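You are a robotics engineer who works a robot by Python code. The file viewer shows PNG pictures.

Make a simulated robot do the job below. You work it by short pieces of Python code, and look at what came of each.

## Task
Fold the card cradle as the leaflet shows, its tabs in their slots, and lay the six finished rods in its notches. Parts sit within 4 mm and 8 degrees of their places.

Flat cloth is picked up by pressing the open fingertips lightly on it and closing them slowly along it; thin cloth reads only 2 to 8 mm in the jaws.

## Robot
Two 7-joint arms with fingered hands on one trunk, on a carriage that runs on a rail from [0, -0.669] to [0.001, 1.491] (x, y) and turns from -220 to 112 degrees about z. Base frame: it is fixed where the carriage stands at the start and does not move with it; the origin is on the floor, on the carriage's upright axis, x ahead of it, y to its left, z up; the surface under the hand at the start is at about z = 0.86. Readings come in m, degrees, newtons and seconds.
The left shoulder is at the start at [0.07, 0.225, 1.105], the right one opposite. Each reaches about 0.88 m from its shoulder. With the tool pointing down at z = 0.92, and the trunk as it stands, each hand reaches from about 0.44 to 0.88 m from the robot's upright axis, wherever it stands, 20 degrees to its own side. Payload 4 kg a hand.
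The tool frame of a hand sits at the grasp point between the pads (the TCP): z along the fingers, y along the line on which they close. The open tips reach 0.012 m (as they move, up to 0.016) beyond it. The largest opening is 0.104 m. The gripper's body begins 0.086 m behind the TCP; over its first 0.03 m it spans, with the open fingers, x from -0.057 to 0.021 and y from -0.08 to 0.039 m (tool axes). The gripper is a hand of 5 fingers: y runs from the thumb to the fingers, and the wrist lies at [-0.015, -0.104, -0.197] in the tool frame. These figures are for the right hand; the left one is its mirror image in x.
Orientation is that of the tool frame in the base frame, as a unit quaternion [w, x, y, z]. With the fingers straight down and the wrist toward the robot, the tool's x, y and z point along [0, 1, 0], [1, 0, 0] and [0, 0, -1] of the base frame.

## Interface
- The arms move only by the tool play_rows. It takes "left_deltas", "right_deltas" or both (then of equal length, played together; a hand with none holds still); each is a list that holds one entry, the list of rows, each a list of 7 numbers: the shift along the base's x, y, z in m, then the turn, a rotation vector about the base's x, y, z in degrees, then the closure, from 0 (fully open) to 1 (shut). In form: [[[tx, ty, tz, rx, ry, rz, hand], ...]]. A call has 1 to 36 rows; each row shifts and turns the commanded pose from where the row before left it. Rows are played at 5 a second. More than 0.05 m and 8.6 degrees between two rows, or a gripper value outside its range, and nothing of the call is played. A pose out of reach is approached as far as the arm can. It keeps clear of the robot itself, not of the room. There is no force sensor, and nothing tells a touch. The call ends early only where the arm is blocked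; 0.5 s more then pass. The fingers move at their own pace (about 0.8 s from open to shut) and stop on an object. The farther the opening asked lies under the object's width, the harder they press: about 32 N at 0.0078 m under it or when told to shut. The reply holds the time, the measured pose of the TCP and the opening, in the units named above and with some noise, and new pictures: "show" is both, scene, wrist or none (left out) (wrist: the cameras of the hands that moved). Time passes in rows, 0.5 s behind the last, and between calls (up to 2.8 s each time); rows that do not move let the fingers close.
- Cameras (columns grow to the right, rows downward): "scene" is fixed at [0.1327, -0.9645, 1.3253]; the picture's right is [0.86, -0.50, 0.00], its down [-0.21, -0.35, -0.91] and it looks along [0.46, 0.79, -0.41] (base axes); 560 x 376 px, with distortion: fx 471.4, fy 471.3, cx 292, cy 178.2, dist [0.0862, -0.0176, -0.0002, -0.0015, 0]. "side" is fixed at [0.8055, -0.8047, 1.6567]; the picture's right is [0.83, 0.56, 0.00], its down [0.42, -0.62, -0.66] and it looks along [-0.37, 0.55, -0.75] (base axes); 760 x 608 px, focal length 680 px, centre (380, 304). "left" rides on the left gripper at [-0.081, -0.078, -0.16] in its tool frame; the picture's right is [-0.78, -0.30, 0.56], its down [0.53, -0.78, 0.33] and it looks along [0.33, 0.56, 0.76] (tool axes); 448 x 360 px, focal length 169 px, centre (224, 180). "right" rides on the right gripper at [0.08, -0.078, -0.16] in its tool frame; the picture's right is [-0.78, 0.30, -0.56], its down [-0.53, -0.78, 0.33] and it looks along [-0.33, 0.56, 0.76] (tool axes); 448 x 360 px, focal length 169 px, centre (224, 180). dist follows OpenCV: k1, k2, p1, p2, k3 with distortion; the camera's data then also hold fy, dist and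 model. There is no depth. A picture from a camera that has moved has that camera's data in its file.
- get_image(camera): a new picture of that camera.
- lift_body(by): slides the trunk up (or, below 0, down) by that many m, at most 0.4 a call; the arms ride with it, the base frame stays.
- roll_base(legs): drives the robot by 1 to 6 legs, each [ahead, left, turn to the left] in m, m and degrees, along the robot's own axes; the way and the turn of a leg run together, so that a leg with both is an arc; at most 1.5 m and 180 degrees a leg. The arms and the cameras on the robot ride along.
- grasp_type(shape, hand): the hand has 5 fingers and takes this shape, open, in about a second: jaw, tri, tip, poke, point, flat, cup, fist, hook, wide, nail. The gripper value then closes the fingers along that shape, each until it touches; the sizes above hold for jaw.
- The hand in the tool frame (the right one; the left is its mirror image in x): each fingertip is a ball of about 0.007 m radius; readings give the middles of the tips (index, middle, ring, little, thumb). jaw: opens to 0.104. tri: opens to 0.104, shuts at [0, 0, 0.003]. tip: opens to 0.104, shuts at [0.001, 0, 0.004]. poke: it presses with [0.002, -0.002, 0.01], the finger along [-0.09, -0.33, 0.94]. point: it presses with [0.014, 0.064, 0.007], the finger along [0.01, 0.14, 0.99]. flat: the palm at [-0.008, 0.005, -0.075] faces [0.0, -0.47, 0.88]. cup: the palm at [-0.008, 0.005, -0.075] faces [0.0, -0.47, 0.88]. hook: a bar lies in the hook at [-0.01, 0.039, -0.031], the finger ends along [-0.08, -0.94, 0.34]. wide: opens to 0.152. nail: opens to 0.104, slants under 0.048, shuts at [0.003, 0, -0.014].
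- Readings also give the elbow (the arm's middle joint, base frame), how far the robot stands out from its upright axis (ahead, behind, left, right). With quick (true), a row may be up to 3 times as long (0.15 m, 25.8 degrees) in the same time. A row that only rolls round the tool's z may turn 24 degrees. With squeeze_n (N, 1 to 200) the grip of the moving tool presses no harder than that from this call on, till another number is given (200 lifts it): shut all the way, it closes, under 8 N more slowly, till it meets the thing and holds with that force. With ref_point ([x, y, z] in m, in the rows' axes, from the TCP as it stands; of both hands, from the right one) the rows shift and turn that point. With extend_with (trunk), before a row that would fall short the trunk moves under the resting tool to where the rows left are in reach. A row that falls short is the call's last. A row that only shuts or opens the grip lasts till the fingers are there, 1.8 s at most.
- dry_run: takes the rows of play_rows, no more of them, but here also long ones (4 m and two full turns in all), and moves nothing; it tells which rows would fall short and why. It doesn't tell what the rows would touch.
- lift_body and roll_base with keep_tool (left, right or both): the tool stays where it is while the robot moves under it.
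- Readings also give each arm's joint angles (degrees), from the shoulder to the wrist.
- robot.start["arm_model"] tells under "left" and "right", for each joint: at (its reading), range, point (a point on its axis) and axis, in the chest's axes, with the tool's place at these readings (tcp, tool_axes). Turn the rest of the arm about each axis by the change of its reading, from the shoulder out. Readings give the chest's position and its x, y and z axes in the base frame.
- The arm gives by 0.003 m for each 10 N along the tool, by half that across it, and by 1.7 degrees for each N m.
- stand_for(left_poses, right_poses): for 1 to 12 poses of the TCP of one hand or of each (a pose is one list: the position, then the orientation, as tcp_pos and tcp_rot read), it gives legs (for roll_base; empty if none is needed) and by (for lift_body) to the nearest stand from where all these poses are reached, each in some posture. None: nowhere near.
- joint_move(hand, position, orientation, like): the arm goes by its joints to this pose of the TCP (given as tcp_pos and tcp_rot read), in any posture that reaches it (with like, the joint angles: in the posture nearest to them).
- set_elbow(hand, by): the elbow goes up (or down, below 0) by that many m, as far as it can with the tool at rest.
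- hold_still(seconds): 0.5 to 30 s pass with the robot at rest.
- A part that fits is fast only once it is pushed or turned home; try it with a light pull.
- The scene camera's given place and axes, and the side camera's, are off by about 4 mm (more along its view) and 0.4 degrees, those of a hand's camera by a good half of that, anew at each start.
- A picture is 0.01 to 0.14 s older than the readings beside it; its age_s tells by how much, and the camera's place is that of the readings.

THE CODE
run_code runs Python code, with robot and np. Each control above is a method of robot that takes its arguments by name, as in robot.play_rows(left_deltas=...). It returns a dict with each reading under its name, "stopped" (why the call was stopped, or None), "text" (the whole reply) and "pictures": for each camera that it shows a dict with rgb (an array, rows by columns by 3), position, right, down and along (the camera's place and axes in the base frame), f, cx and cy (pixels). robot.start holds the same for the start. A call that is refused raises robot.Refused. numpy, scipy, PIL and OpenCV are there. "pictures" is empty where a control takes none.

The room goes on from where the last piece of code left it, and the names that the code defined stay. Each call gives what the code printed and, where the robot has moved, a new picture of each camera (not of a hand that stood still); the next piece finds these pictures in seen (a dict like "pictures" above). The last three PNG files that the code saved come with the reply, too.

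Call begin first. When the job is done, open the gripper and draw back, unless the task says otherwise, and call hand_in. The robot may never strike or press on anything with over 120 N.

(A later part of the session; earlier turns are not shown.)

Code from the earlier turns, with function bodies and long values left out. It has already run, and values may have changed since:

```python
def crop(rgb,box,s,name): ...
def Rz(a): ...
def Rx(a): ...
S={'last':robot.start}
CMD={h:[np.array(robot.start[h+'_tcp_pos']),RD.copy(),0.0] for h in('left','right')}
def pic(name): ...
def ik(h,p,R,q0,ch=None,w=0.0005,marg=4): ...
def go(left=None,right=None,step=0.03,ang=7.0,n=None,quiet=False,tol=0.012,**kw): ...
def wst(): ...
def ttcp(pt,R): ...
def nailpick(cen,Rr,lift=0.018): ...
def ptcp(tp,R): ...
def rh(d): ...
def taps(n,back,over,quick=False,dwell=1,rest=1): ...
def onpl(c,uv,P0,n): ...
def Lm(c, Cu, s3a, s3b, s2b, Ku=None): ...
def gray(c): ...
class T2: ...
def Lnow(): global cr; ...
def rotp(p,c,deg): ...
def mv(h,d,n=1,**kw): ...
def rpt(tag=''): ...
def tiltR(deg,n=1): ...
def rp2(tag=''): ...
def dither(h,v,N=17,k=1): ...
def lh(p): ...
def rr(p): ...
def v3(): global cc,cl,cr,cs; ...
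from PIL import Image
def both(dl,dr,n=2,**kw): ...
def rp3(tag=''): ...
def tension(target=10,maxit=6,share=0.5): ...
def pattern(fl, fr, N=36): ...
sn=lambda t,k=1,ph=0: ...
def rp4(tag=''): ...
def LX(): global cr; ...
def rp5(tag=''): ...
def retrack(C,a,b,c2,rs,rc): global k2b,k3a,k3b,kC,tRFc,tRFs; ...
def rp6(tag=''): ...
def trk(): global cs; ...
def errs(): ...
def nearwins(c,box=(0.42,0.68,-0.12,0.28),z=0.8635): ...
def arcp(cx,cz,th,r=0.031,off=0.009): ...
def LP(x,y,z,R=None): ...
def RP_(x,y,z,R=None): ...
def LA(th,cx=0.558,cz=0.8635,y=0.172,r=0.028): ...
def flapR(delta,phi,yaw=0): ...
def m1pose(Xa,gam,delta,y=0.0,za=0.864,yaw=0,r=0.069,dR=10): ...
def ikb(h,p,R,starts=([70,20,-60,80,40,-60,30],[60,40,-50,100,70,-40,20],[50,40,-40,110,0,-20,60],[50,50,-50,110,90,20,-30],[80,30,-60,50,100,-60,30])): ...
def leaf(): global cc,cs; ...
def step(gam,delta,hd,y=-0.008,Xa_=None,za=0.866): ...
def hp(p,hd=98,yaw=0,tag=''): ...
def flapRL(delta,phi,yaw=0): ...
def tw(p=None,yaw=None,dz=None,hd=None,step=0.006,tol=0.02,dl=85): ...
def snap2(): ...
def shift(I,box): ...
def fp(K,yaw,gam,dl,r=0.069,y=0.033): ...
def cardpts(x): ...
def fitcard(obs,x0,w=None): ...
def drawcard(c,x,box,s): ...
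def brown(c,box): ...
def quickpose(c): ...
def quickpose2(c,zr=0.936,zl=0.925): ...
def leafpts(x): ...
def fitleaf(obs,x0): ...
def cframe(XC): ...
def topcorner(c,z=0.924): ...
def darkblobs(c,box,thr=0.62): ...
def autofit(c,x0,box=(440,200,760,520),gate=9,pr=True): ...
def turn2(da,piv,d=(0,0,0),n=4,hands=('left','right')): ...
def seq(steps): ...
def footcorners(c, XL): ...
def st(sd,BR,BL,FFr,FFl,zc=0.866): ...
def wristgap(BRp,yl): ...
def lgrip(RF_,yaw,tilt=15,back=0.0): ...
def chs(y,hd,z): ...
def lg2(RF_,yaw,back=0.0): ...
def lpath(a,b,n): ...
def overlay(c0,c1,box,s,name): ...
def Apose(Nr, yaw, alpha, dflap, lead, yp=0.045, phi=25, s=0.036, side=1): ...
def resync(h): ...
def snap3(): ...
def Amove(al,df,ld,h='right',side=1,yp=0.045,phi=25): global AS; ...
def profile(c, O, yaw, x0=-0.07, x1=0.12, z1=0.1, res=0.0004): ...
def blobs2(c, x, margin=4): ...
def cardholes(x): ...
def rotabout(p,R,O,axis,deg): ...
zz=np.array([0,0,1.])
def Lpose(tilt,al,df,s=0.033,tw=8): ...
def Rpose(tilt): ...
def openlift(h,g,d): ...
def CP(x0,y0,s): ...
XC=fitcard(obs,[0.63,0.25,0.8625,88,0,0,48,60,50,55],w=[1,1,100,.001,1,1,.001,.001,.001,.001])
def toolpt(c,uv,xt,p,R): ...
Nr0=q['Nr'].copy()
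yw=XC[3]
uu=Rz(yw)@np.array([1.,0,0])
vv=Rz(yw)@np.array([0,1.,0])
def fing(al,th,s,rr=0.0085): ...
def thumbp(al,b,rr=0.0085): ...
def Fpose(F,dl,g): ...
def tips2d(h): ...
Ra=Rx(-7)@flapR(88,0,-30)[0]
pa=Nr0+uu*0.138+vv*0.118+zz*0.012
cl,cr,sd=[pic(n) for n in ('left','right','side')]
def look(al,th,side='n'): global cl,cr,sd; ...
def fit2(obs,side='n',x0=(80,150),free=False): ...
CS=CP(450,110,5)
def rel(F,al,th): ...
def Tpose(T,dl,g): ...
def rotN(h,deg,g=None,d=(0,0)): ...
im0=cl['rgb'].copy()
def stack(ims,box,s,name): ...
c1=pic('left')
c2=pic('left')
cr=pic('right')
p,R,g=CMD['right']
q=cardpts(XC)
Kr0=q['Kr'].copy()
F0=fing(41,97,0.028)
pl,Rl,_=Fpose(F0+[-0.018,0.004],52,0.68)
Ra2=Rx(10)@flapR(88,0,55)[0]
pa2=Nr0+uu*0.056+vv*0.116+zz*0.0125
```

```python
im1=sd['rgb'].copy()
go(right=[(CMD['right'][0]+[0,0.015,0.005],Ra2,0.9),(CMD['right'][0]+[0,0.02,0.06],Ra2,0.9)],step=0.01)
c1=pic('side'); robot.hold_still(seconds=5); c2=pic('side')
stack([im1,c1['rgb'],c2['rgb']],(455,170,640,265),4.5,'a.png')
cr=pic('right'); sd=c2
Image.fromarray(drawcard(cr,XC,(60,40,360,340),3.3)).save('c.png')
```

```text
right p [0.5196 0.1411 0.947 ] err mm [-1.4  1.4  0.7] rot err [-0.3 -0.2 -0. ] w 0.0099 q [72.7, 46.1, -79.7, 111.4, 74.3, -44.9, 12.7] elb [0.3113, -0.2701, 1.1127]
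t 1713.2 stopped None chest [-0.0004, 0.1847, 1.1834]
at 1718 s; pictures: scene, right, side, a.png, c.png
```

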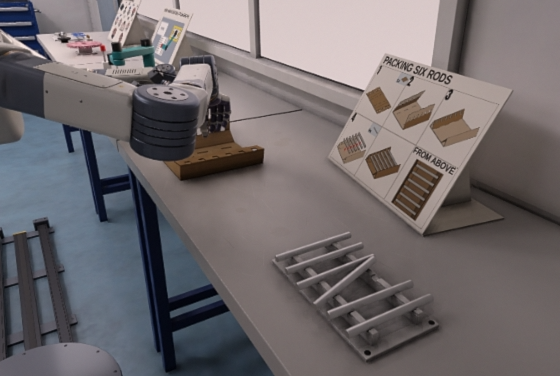

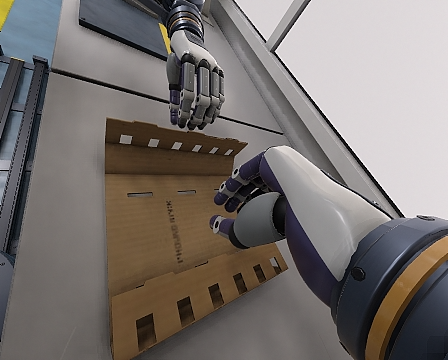

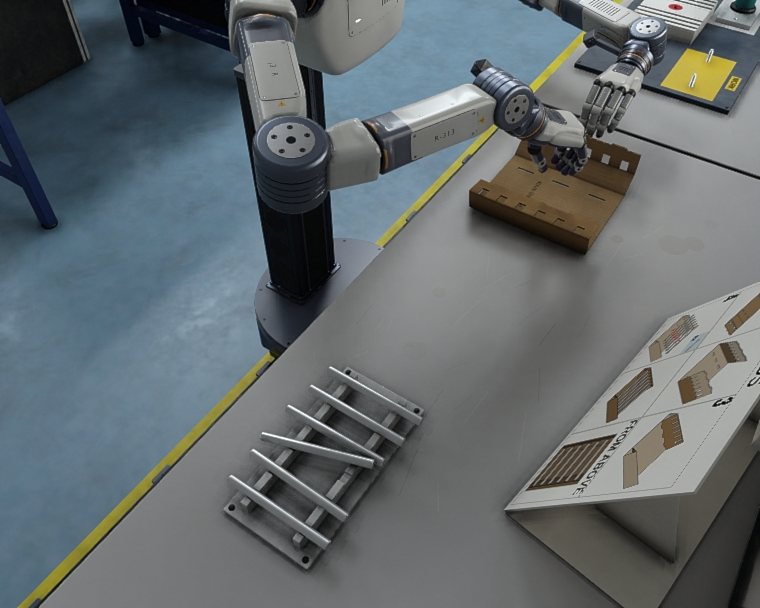

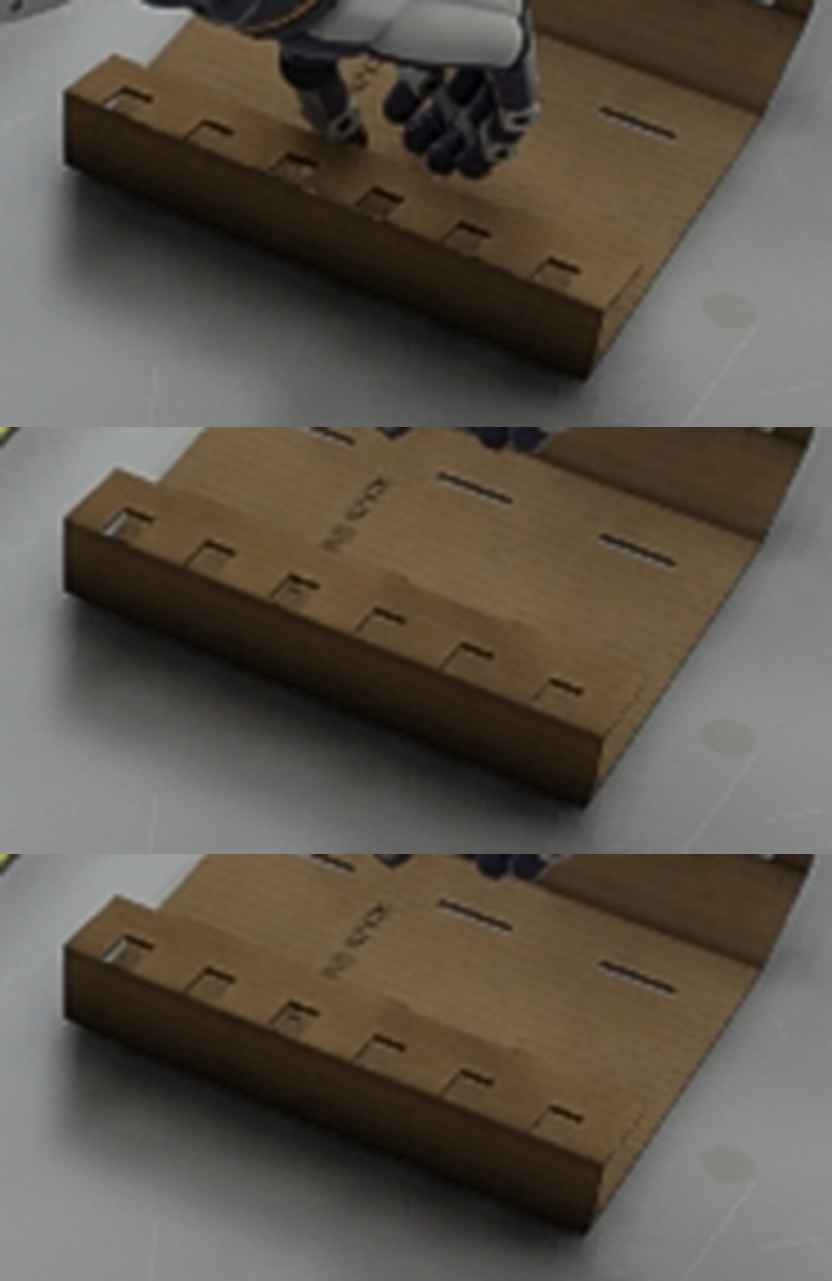

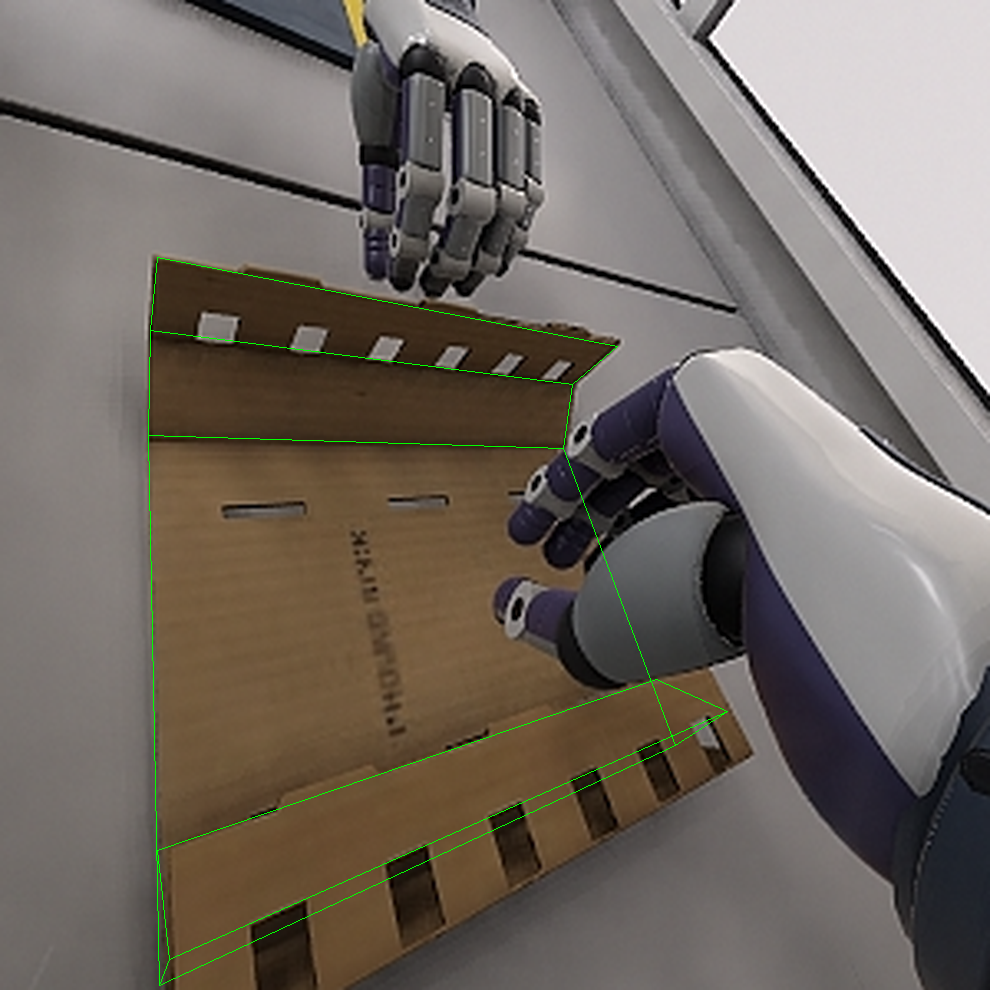

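```python
go(right=[(CMD['right'][0]+[0,-0.05,0.02],flapR(80,0,75)[0],0.68),(np.array([0.523,0.03,0.96]),flapR(64,0,yw)[0],0.68)])
go(left=[(CMD['left'][0]+[0,0.01,0.08],flapR(65,0,-85)[0],0.9),(pa+[0,0.05,0.13],flapR(80,0,-60)[0],0.9),(pa+[0,0,0.10],Ra,0.9),(pa+[0,0,0.012],Ra,0.9)])
cl,cr,sd=[pic(n) for n in ('left','right','side')]
x=np.array(XC); x[6]=75;x[7]=103
Image.fromarray(drawcard(sd,x,(450,110,660,270),5)).save('b.png')
Image.fromarray(drawcard(cr,x,(100,60,300,260),4.5)).save('a.png')
Image.fromarray(drawcard(cl,x,(148,40,448,360),3.3)).save('c.png')
```

```text
right p [0.5214 0.0316 0.9612] err mm [-1.6  1.6  1.2] rot err [ 0.2 -0.1  0.1] w 0.0311 q [60.2, 55.3, -63.4, 92.2, 131.7, -61.7, -71.9] elb [0.2594, -0.3093, 1.0884]
t 1720.3 stopped None chest [-0.0007, 0.1852, 1.1834]
left p [0.5169 0.202  0.8846] err mm [-2.5  0.3 -1.2] rot err [ 0.1 -0.2  0.2] w 0.0097 q [58.2, 35.3, -73.1, 113.9, 38.6, -63.5, 49.8] elb [0.3165, 0.5942, 1.0348]
t 1723.9 stopped None chest [-0.0009, 0.1855, 1.1813]
at 1724 s; pictures: scene, right, left, side, b.png, a.png, c.png
```

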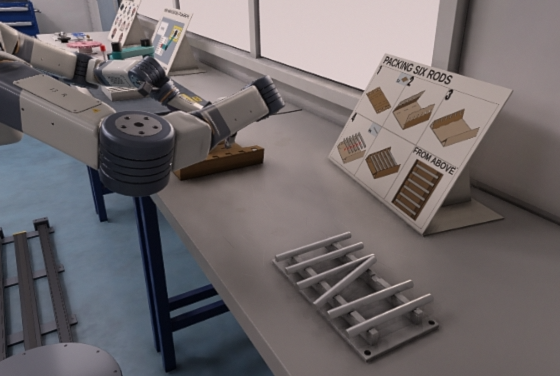

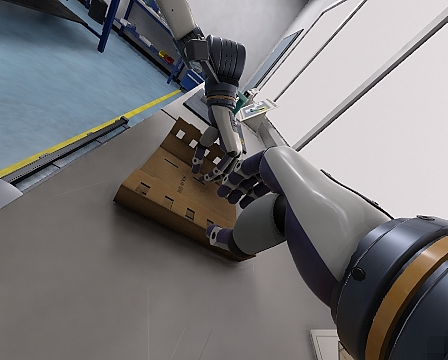

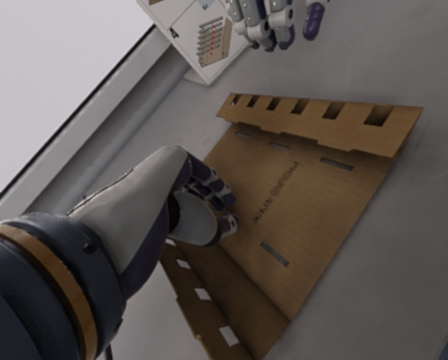

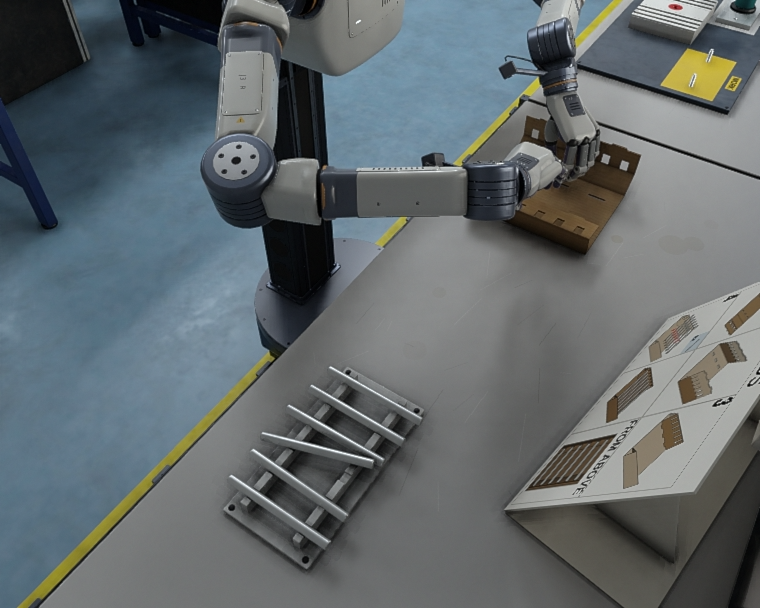

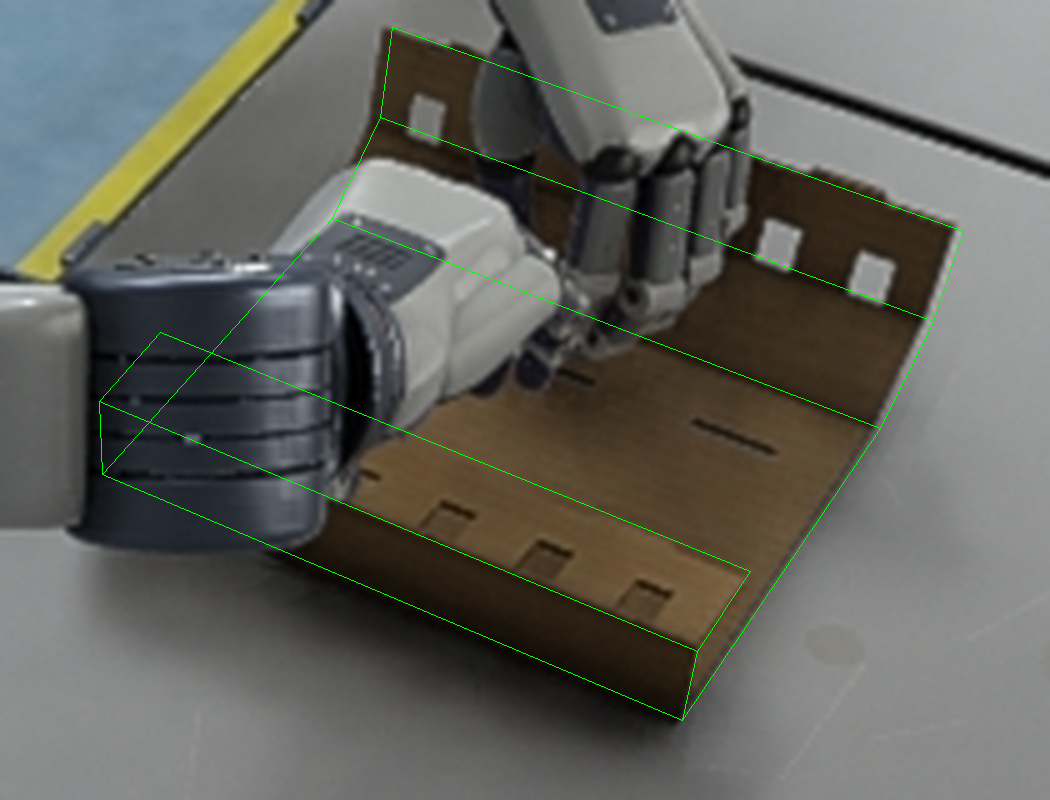

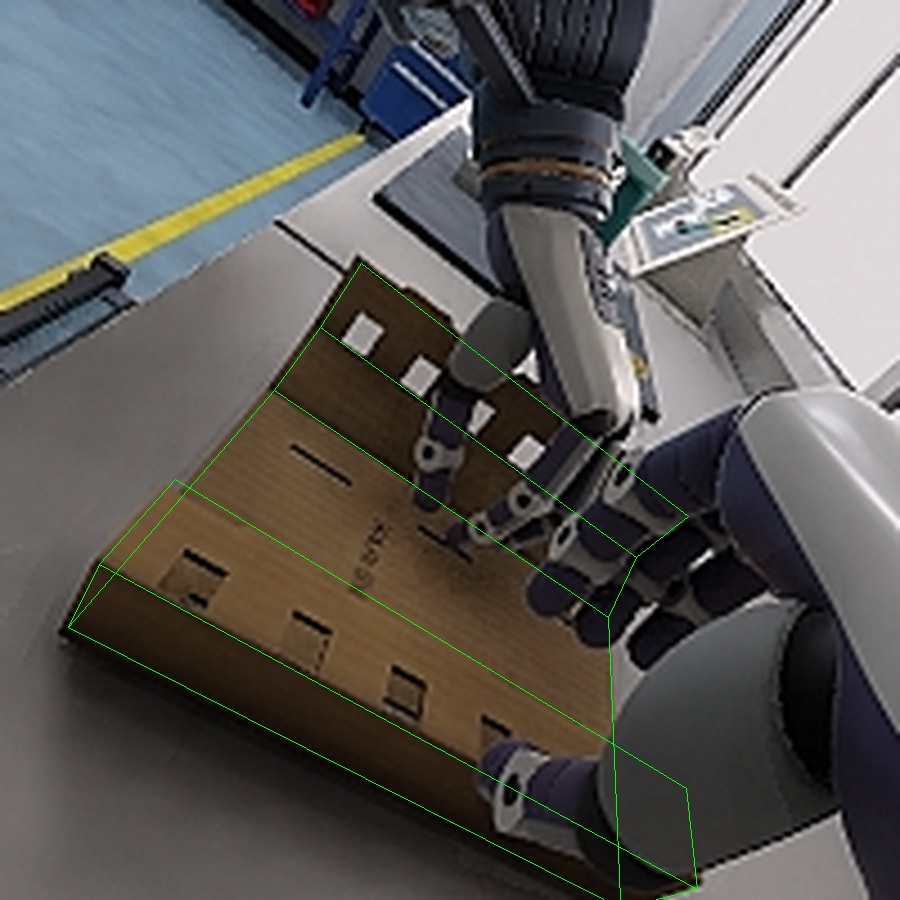

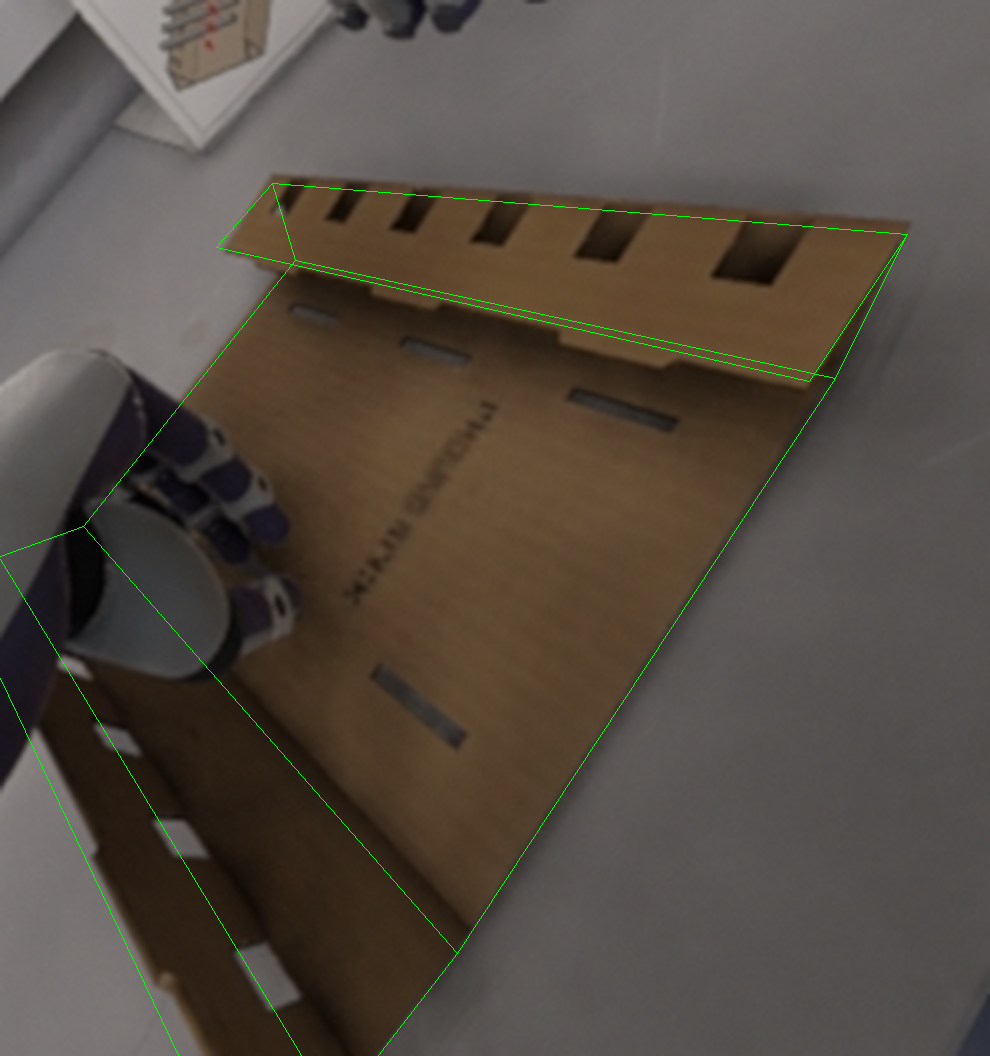

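```python
XC[0]-=0.0015; XC[1]-=0.0012
q=cardpts(XC); Nr0=q['Nr'].copy(); Nr0[2]=0.8628
FS=dict(O=Nr0+vv*0.112,yaw=yw,off=np.array([0.002,-0.0015,-0.0015]))
mv('left',[0,0,-0.008],n=2); mv('left',[0,0,-0.006],n=3)
go(right=[Tpose((-0.032,0.05),60,0.68),Tpose((-0.03,0.030),58,0.68)],step=0.02)
go(right=[Tpose(thumbp(a_,0.032),58,0.68) for a_ in (75,90,105,120)],step=0.004)
print(tips2d('right'),errs())
c1=pic('left')
go(right=[Tpose(thumbp(a_,0.032),58,0.68) for a_ in (105,90,70,58)],step=0.006)
c2=pic('left'); robot.hold_still(seconds=4); c3=pic('left')
def ov(c,al,th,box=(200,70,448,200),s=4,side='n'):
    x=np.array(XC); i=6 if side=='n' else 8; x[i]=al;x[i+1]=th-al; return drawcard(c,x,box,s)
Image.fromarray(np.vstack([ov(c1,118,221),ov(c2,85,188),ov(c3,85,188)])).save('a.png')
```

```text
right p [0.5243 0.0509 0.9091] err mm [-0.9  0.8  2.3] rot err [-0.2 -0.2 -0.4] w 0.0311 q [51.6, 51.1, -61.2, 87.7, 134.3, -58.8, -81.1] elb [0.2572, -0.2909, 1.0499]
t 1726.8 stopped None chest [-0.0008, 0.1869, 1.1801]
right p [0.5231 0.0878 0.9108] err mm [-2.3 -0.9  2. ] rot err [-0.5 -0.2 -0.4] w 0.0329 q [53.4, 48.0, -63.6, 89.7, 131.6, -54.5, -77.1] elb [0.2696, -0.2826, 1.0442]
t 1729.9 stopped None chest [-0.0017, 0.1846, 1.1804]
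[[46.9, 56.2], [47.8, 58.0], [45.2, 60.8], [40.6, 71.4], [5.8, 31.6]] [array([-2. ,  0.7,  3.5]), array([-2.3, -0.9,  2. ])]
right p [0.5237 0.0588 0.9006] err mm [-1.6  2.9  1.2] rot err [-0.3 -0.2 -0.3] w 0.0327 q [51.6, 50.3, -62.4, 87.2, 134.4, -57.8, -81.9] elb [0.2584, -0.2875, 1.0472]
t 1732.1 stopped None chest [-0.0013, 0.1854, 1.183]
at 1736 s; pictures: scene, right, left, side, a.png
```

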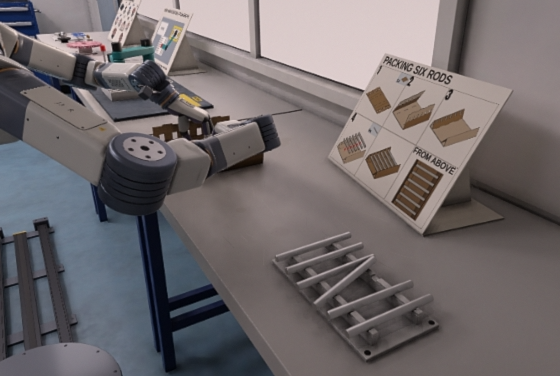

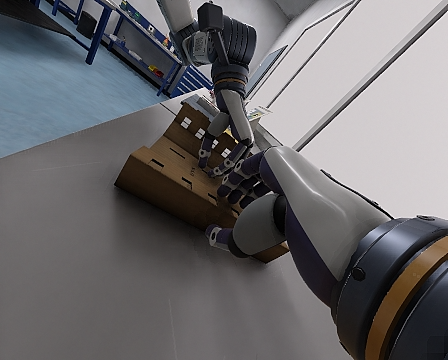

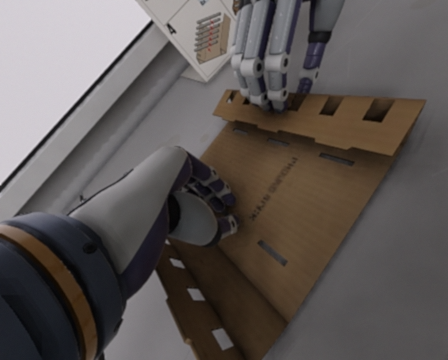

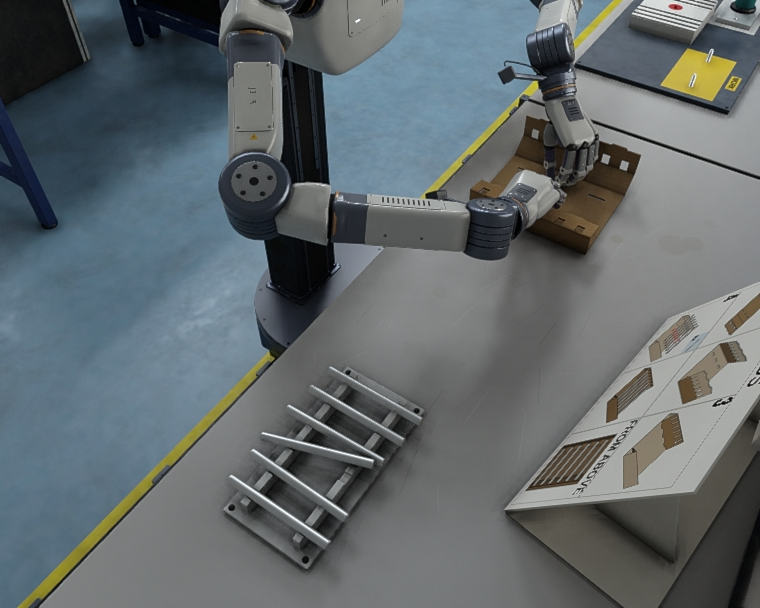

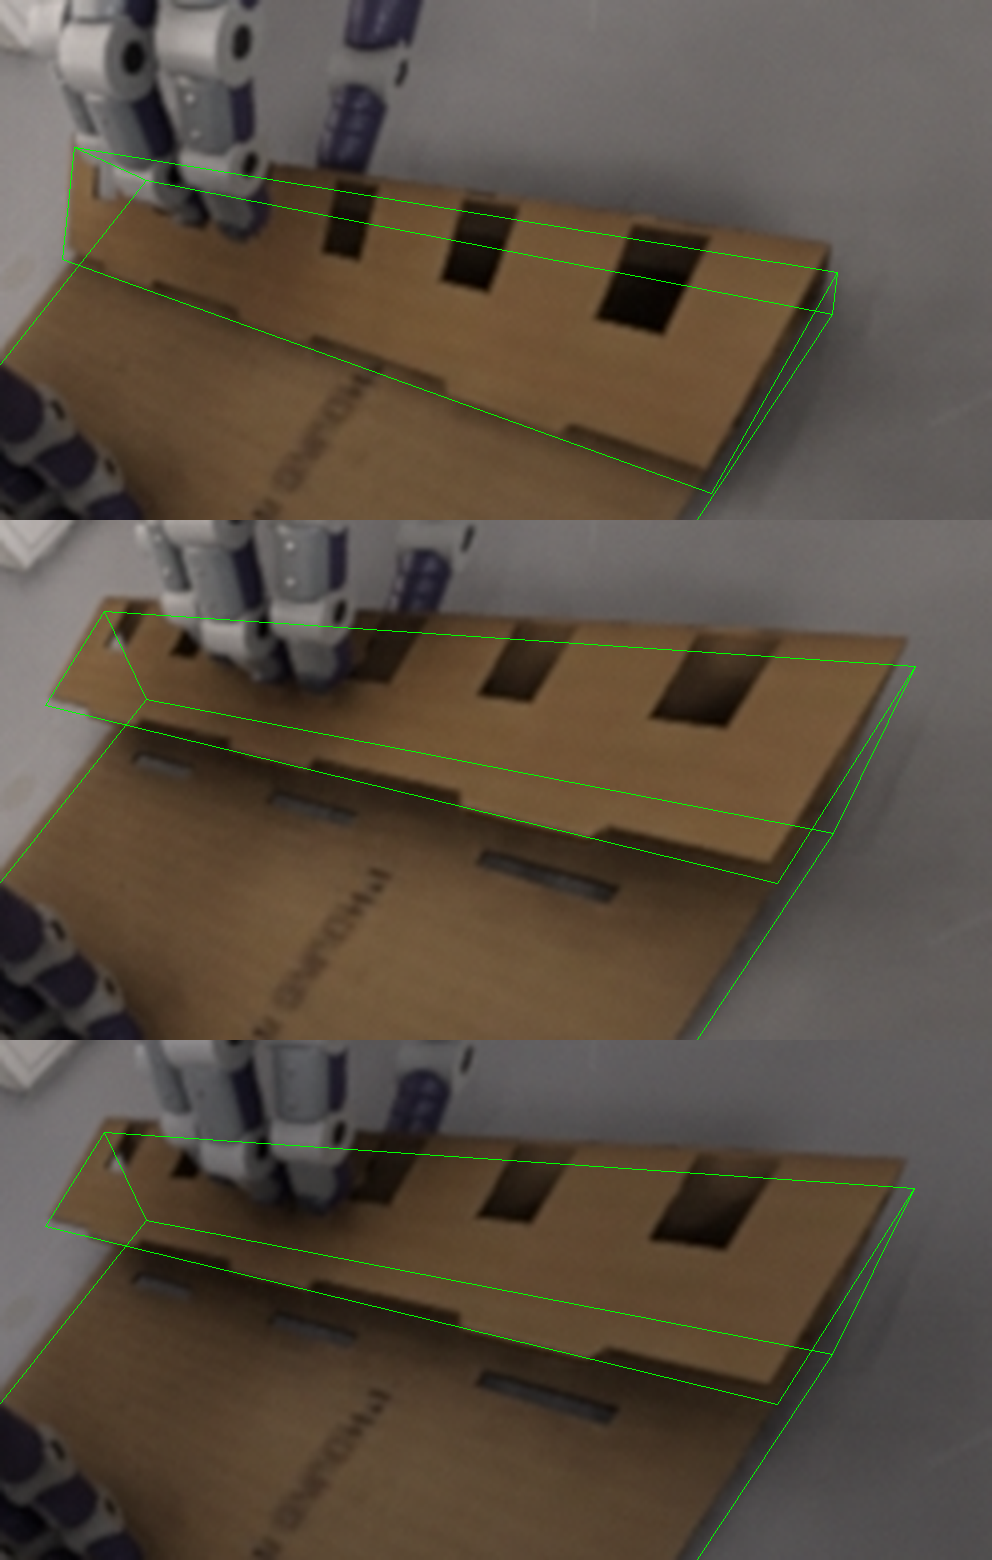

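```python
go(right=[Tpose(thumbp(a_,0.032),58,0.68) for a_ in (75,90,105,120)],step=0.006)
ims=[]
for a_ in (128,136):
    go(right=Tpose(thumbp(a_,0.032),58,0.68),step=0.003,quiet=True)
    print(a_,np.round(thumbp(a_,0.032)*1000,1),tips2d('right'),errs())
    ims.append(ov(pic('left'),a_-4,222,box=(200,80,448,220)))
Image.fromarray(np.vstack(ims)).save('a.png')
sd=pic('side'); crop(sd['rgb'],(450,110,660,270),5,'b.png')
```

```text
right p [0.5228 0.0883 0.9108] err mm [-2.6 -0.4  2. ] rot err [-0.6 -0.3 -0.4] w 0.0337 q [53.0, 47.8, -63.2, 89.6, 131.2, -54.5, -77.1] elb [0.2687, -0.2763, 1.0457]
t 1738.2 stopped None chest [-0.0017, 0.1841, 1.1825]
128 [13.  30.4] [[52.1, 53.7], [52.9, 55.5], [50.2, 58.4], [45.6, 69.0], [10.3, 30.9]] [array([-2.1,  0.5,  3.2]), array([-2.2, -0.2,  1.1])]
136 [17.1 28.3] [[54.9, 55.2], [55.7, 56.9], [53.1, 59.8], [48.5, 70.4], [14.3, 32.4]] [array([-2.2,  0.8,  3.7]), array([-1.2, -1.5,  4.7])]
at 1740 s; pictures: scene, right, side, a.png, b.png
```

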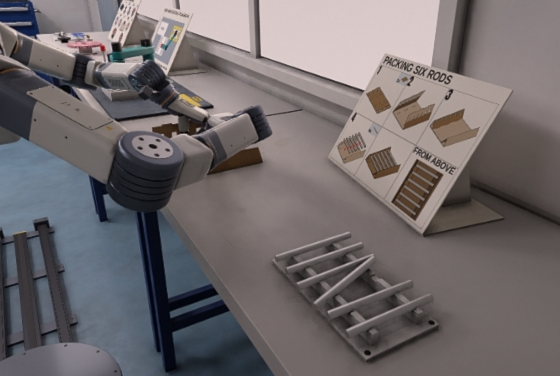

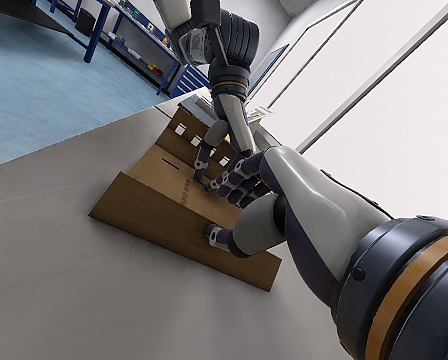

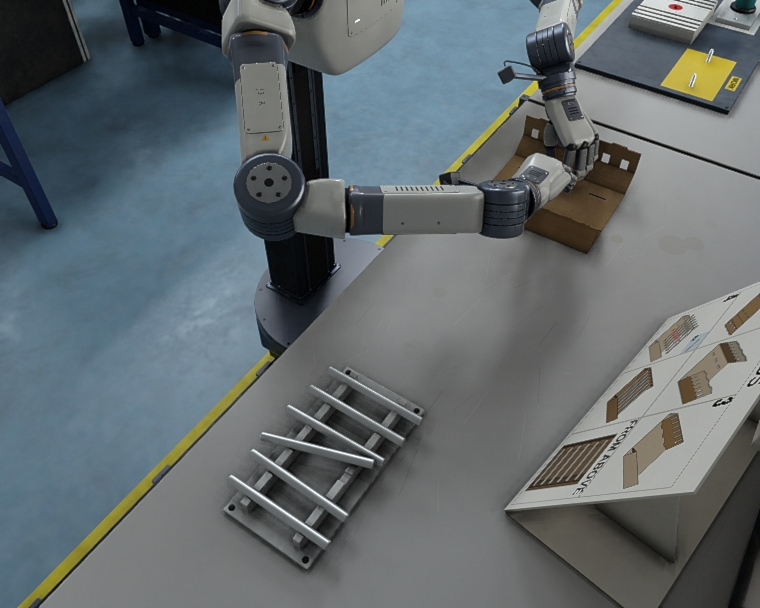

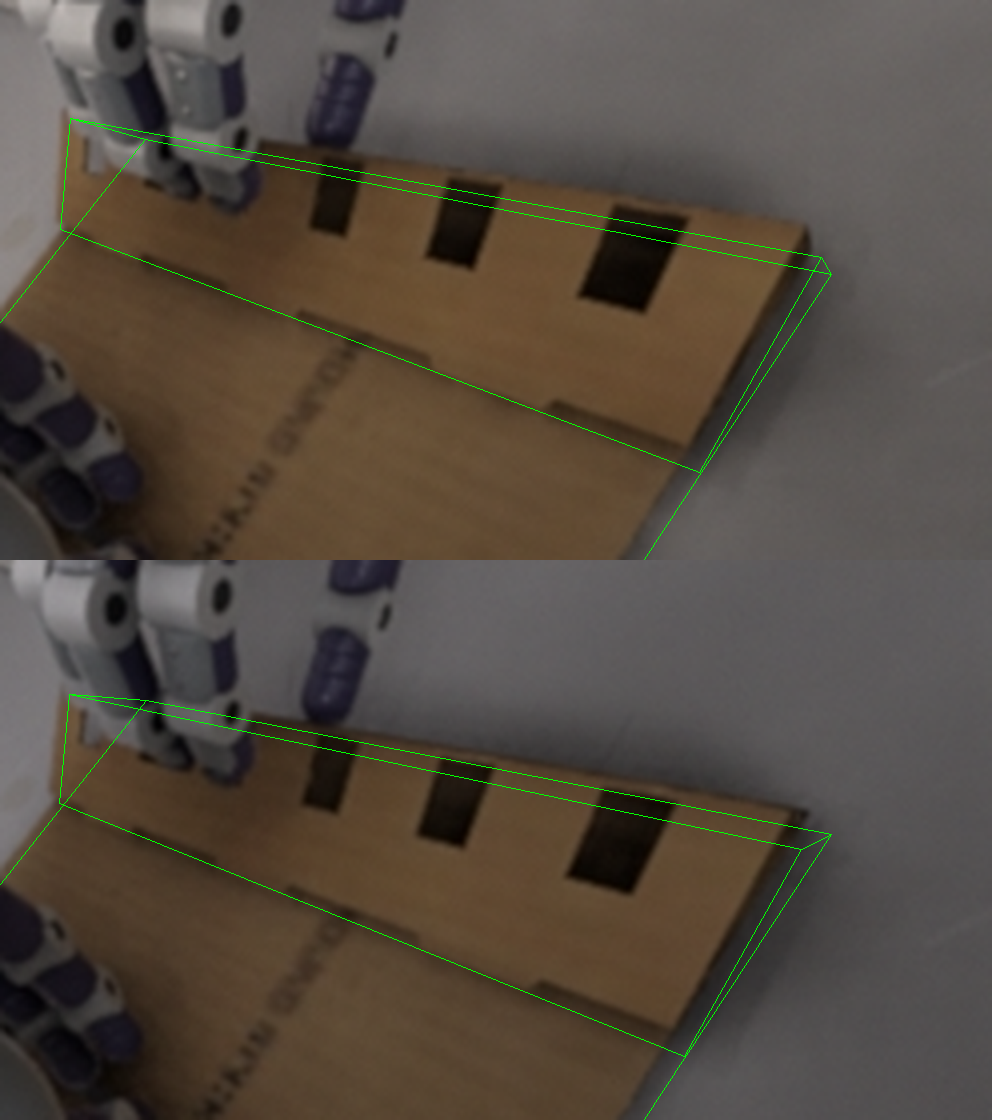

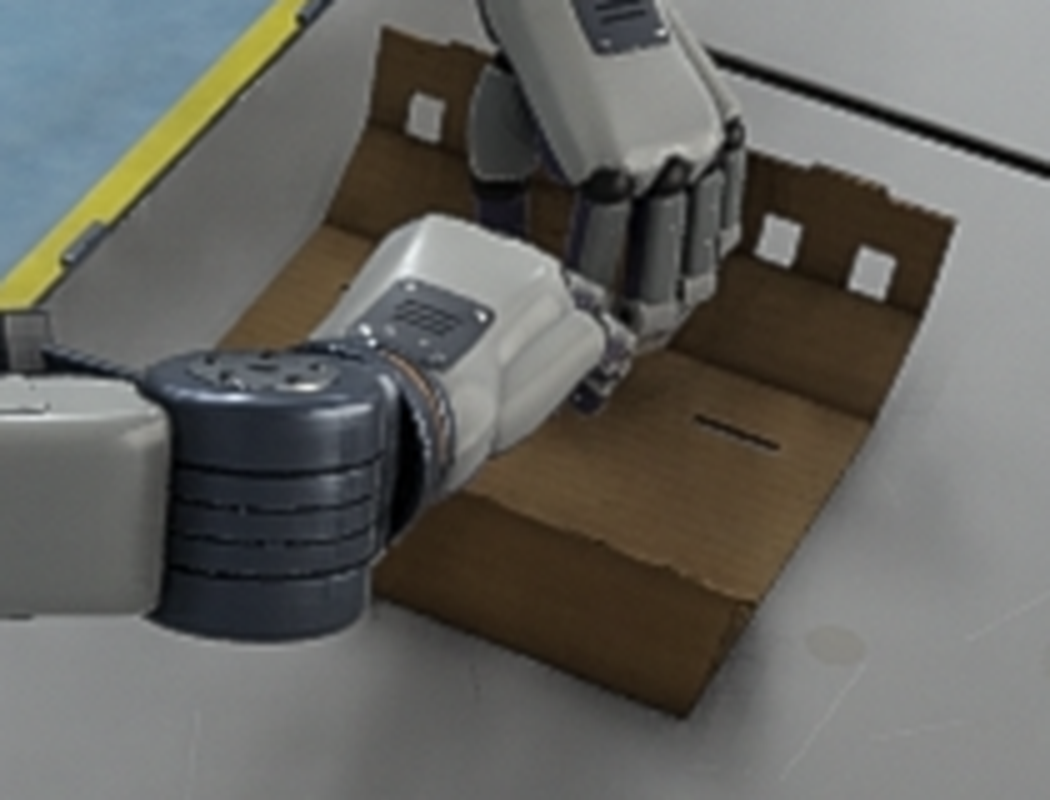

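```python
mv('left',[0,0,-0.0015],n=1)
ims=[]
for a_ in (145,154):
    go(right=Tpose(thumbp(a_,0.031),58,0.68),step=0.003,quiet=True)
    print(a_,np.round(thumbp(a_,0.031)*1000,1),tips2d('right'),errs())
    ims.append(ov(pic('left'),a_-8,215,box=(200,80,448,220)))
Image.fromarray(np.vstack(ims)).save('a.png')
sd=pic('side'); crop(sd['rgb'],(450,110,660,270),5,'b.png')
```

```text
145 [20.5 24.7] [[58.4, 51.8], [59.2, 53.5], [56.6, 56.5], [52.0, 67.1], [17.2, 27.8]] [array([-2.2,  0.6,  6. ]), array([-0.2, -1.4,  4.9])]
154 [24.1 21.2] [[61.9, 49.2], [62.7, 51.0], [60.1, 53.9], [55.6, 64.5], [21.1, 27.5]] [array([-3. , -0.1,  6.1]), array([-1.2, -1.5,  5.9])]
at 1743 s; pictures: scene, right, side, a.png, b.png
```

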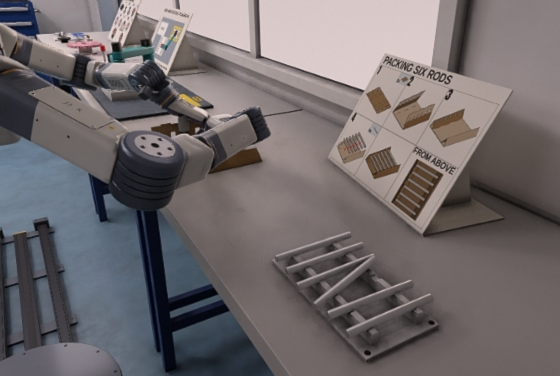

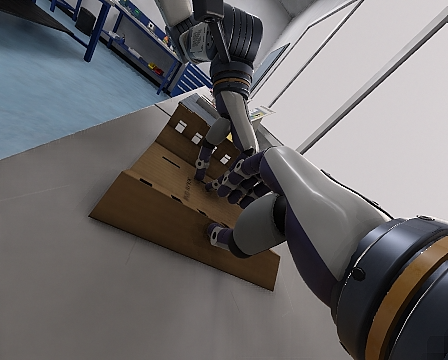

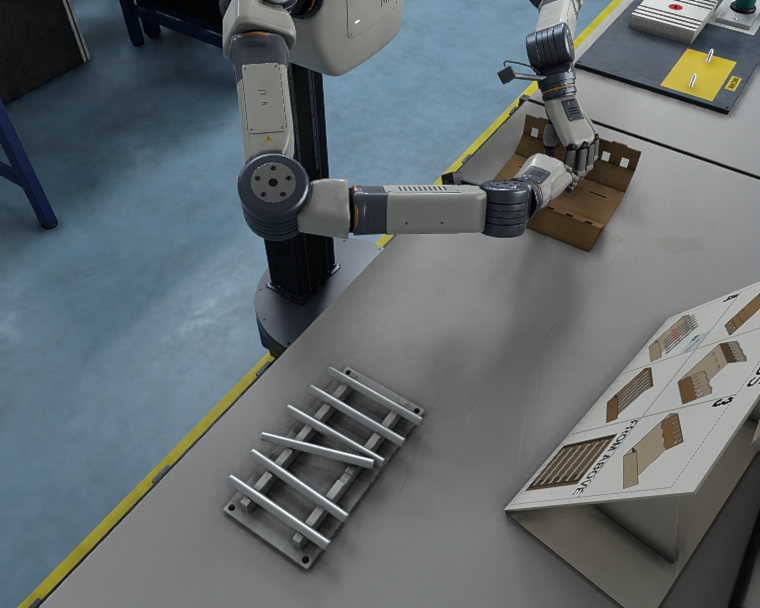

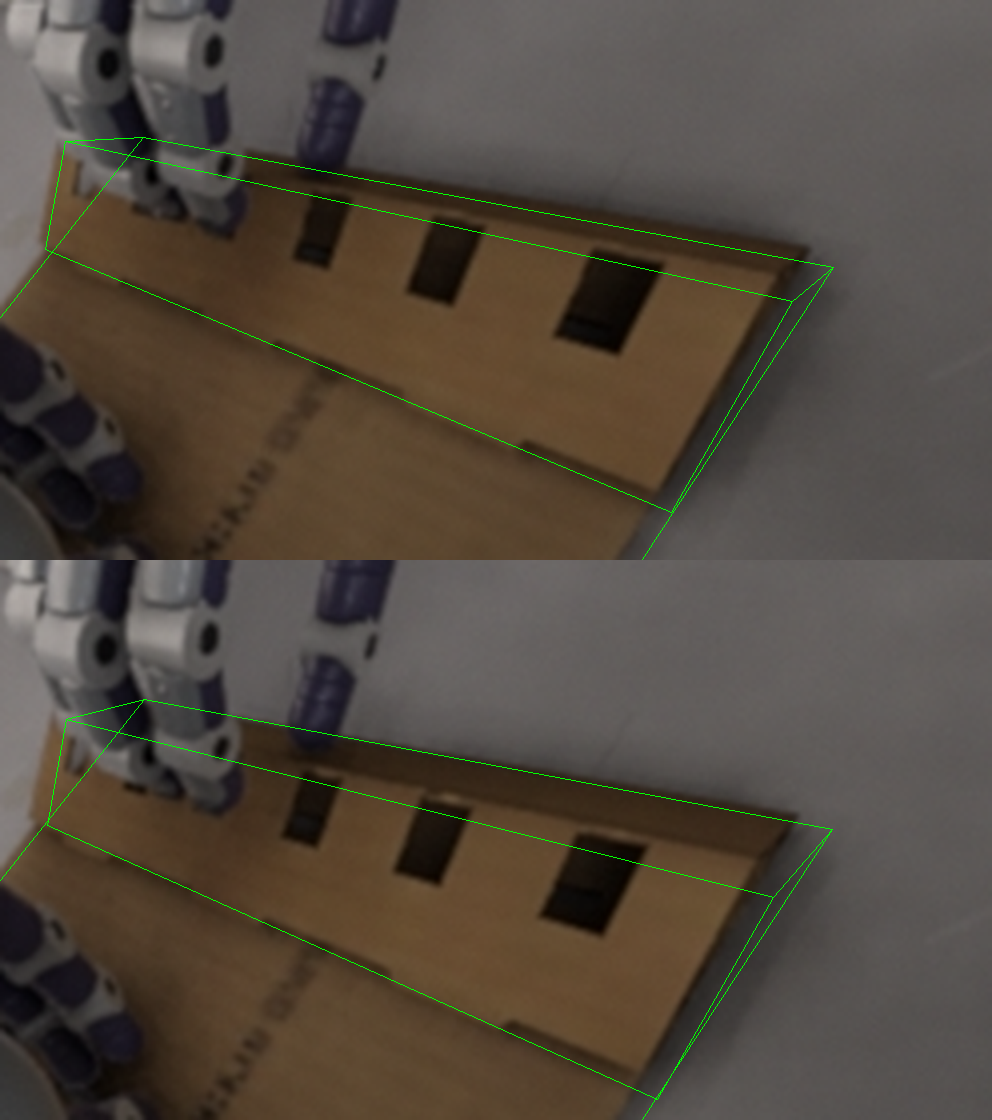

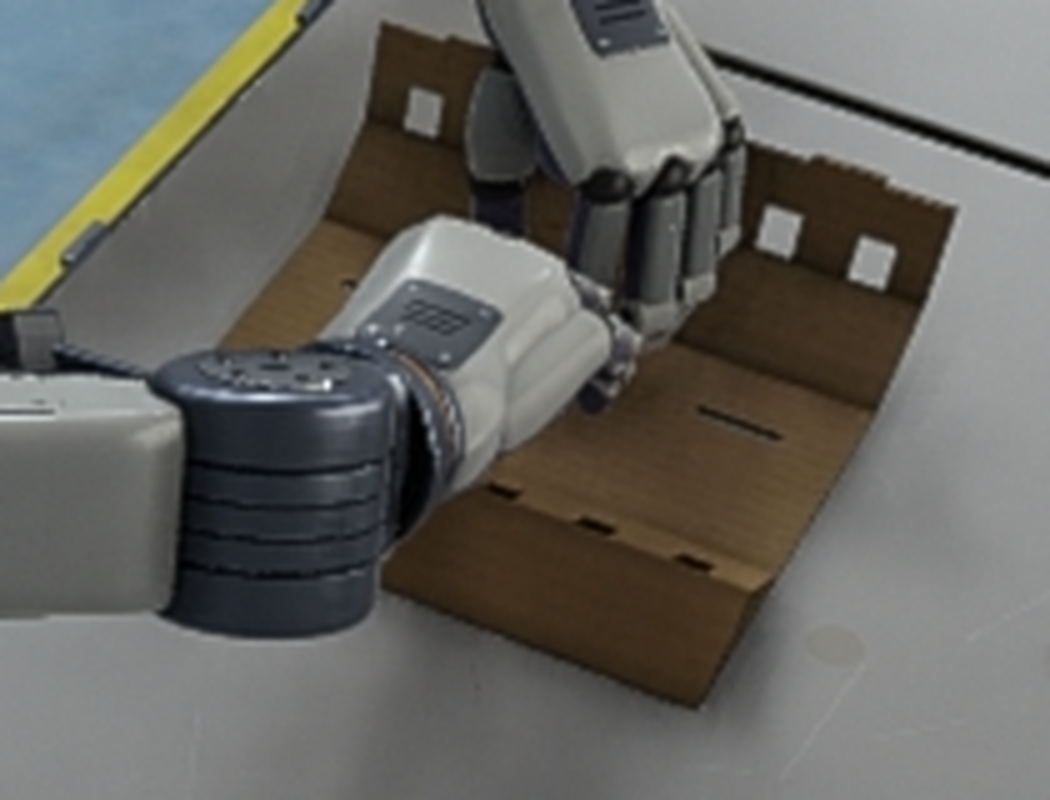

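```python
cl=pic('left')
CL2=CP(200,80,4)
obs=[(sd,k,CS(*uv)) for k,uv in dict(Nr=(698,709),NWr=(753,594),NFr=(774,578),Kr=(873,408),FWr=(921,304),FFr=(956,209),FFl=(383,21),FWl=(367,121),Kl=(323,218)).items()]
obs+=[(cl,k,CL2(*uv)) for k,uv in dict(Nl=(797,255),NWl=(758,296),NFl=(640,508)).items()]
x0=np.array(XC); x0[4]=0;x0[5]=0;x0[2]=0.8628;x0[6]=140;x0[7]=75
XC=fitcard(obs,x0,w=[1,1,3000,.001,3,3,.001,.001,.001,.001])
def setFS(side='n',yp=0.112):
    global Nr0,Kr0,yw,uu,vv
    q=cardpts(XC); yw=XC[3]; uu=Rz(yw)@np.array([1.,0,0]); vv=Rz(yw)@np.array([0,1.,0])
    Nr0=q['Nr'].copy(); Nr0[2]=0.8628; Kr0=q['Kr'].copy(); Kr0[2]=0.8628
    FS['O']=(Nr0 if side=='n' else Kr0)+vv*yp; FS['yaw']=yw if side=='n' else yw+180
setFS()
print(tips2d('right'))
```

```text
x [0.6345 0.2508 0.8628] [ 9.220e+01  1.000e-01 -1.000e-01  1.391e+02  7.040e+01  4.150e+01
  5.050e+01] res [ 0.9  0.1  0.5 -0.1  0.8 -0.3  0.9  1.1  1.1  0.5  0.8  0.1 -0.2  0.3
 -0.4 -0.5 -0.5  0.4  0.1  0.1 -0.3  0.4  1.8  0.2]
[[59.1, 49.2], [59.2, 51.0], [55.9, 53.9], [50.7, 64.5], [18.0, 27.5]]
at 1743 s; pictures: none, as the robot has not moved
```

```python
np.set_printoptions(suppress=True)
mv('right',[0,0.0005,-0.004],n=3); print(tips2d('right'),errs())
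robot.hold_still(seconds=2)
c1=pic('left')
go(right=[Tpose(thumbp(a_,0.031),58,0.68) for a_ in (135,120,105,90)]+[Tpose((-0.022,0.04),58,0.68)],step=0.006)
robot.hold_still(seconds=2)
look(103,200)
Image.fromarray(np.vstack([ov(c1,146,207),ov(cl,103,200)])).save('c.png')
```

```text
[[58.2, 48.5], [58.3, 50.2], [54.9, 53.2], [49.7, 63.8], [19.4, 25.8]] [array([-3.8, -1.1,  4.8]), array([-1.2, -2.9,  9.1])]
right p [0.5299 0.0625 0.9201] err mm [-1.5  1.2  3.3] rot err [ 0.  -0.  -0.4] w 0.0325 q [54.1, 48.4, -61.6, 85.4, 134.1, -61.7, -80.1] elb [0.2685, -0.2804, 1.05]
t 1748.7 stopped None chest [-0.001, 0.1863, 1.1808]
at 1751 s; pictures: scene, right, side, b.png, a.png, c.png
```

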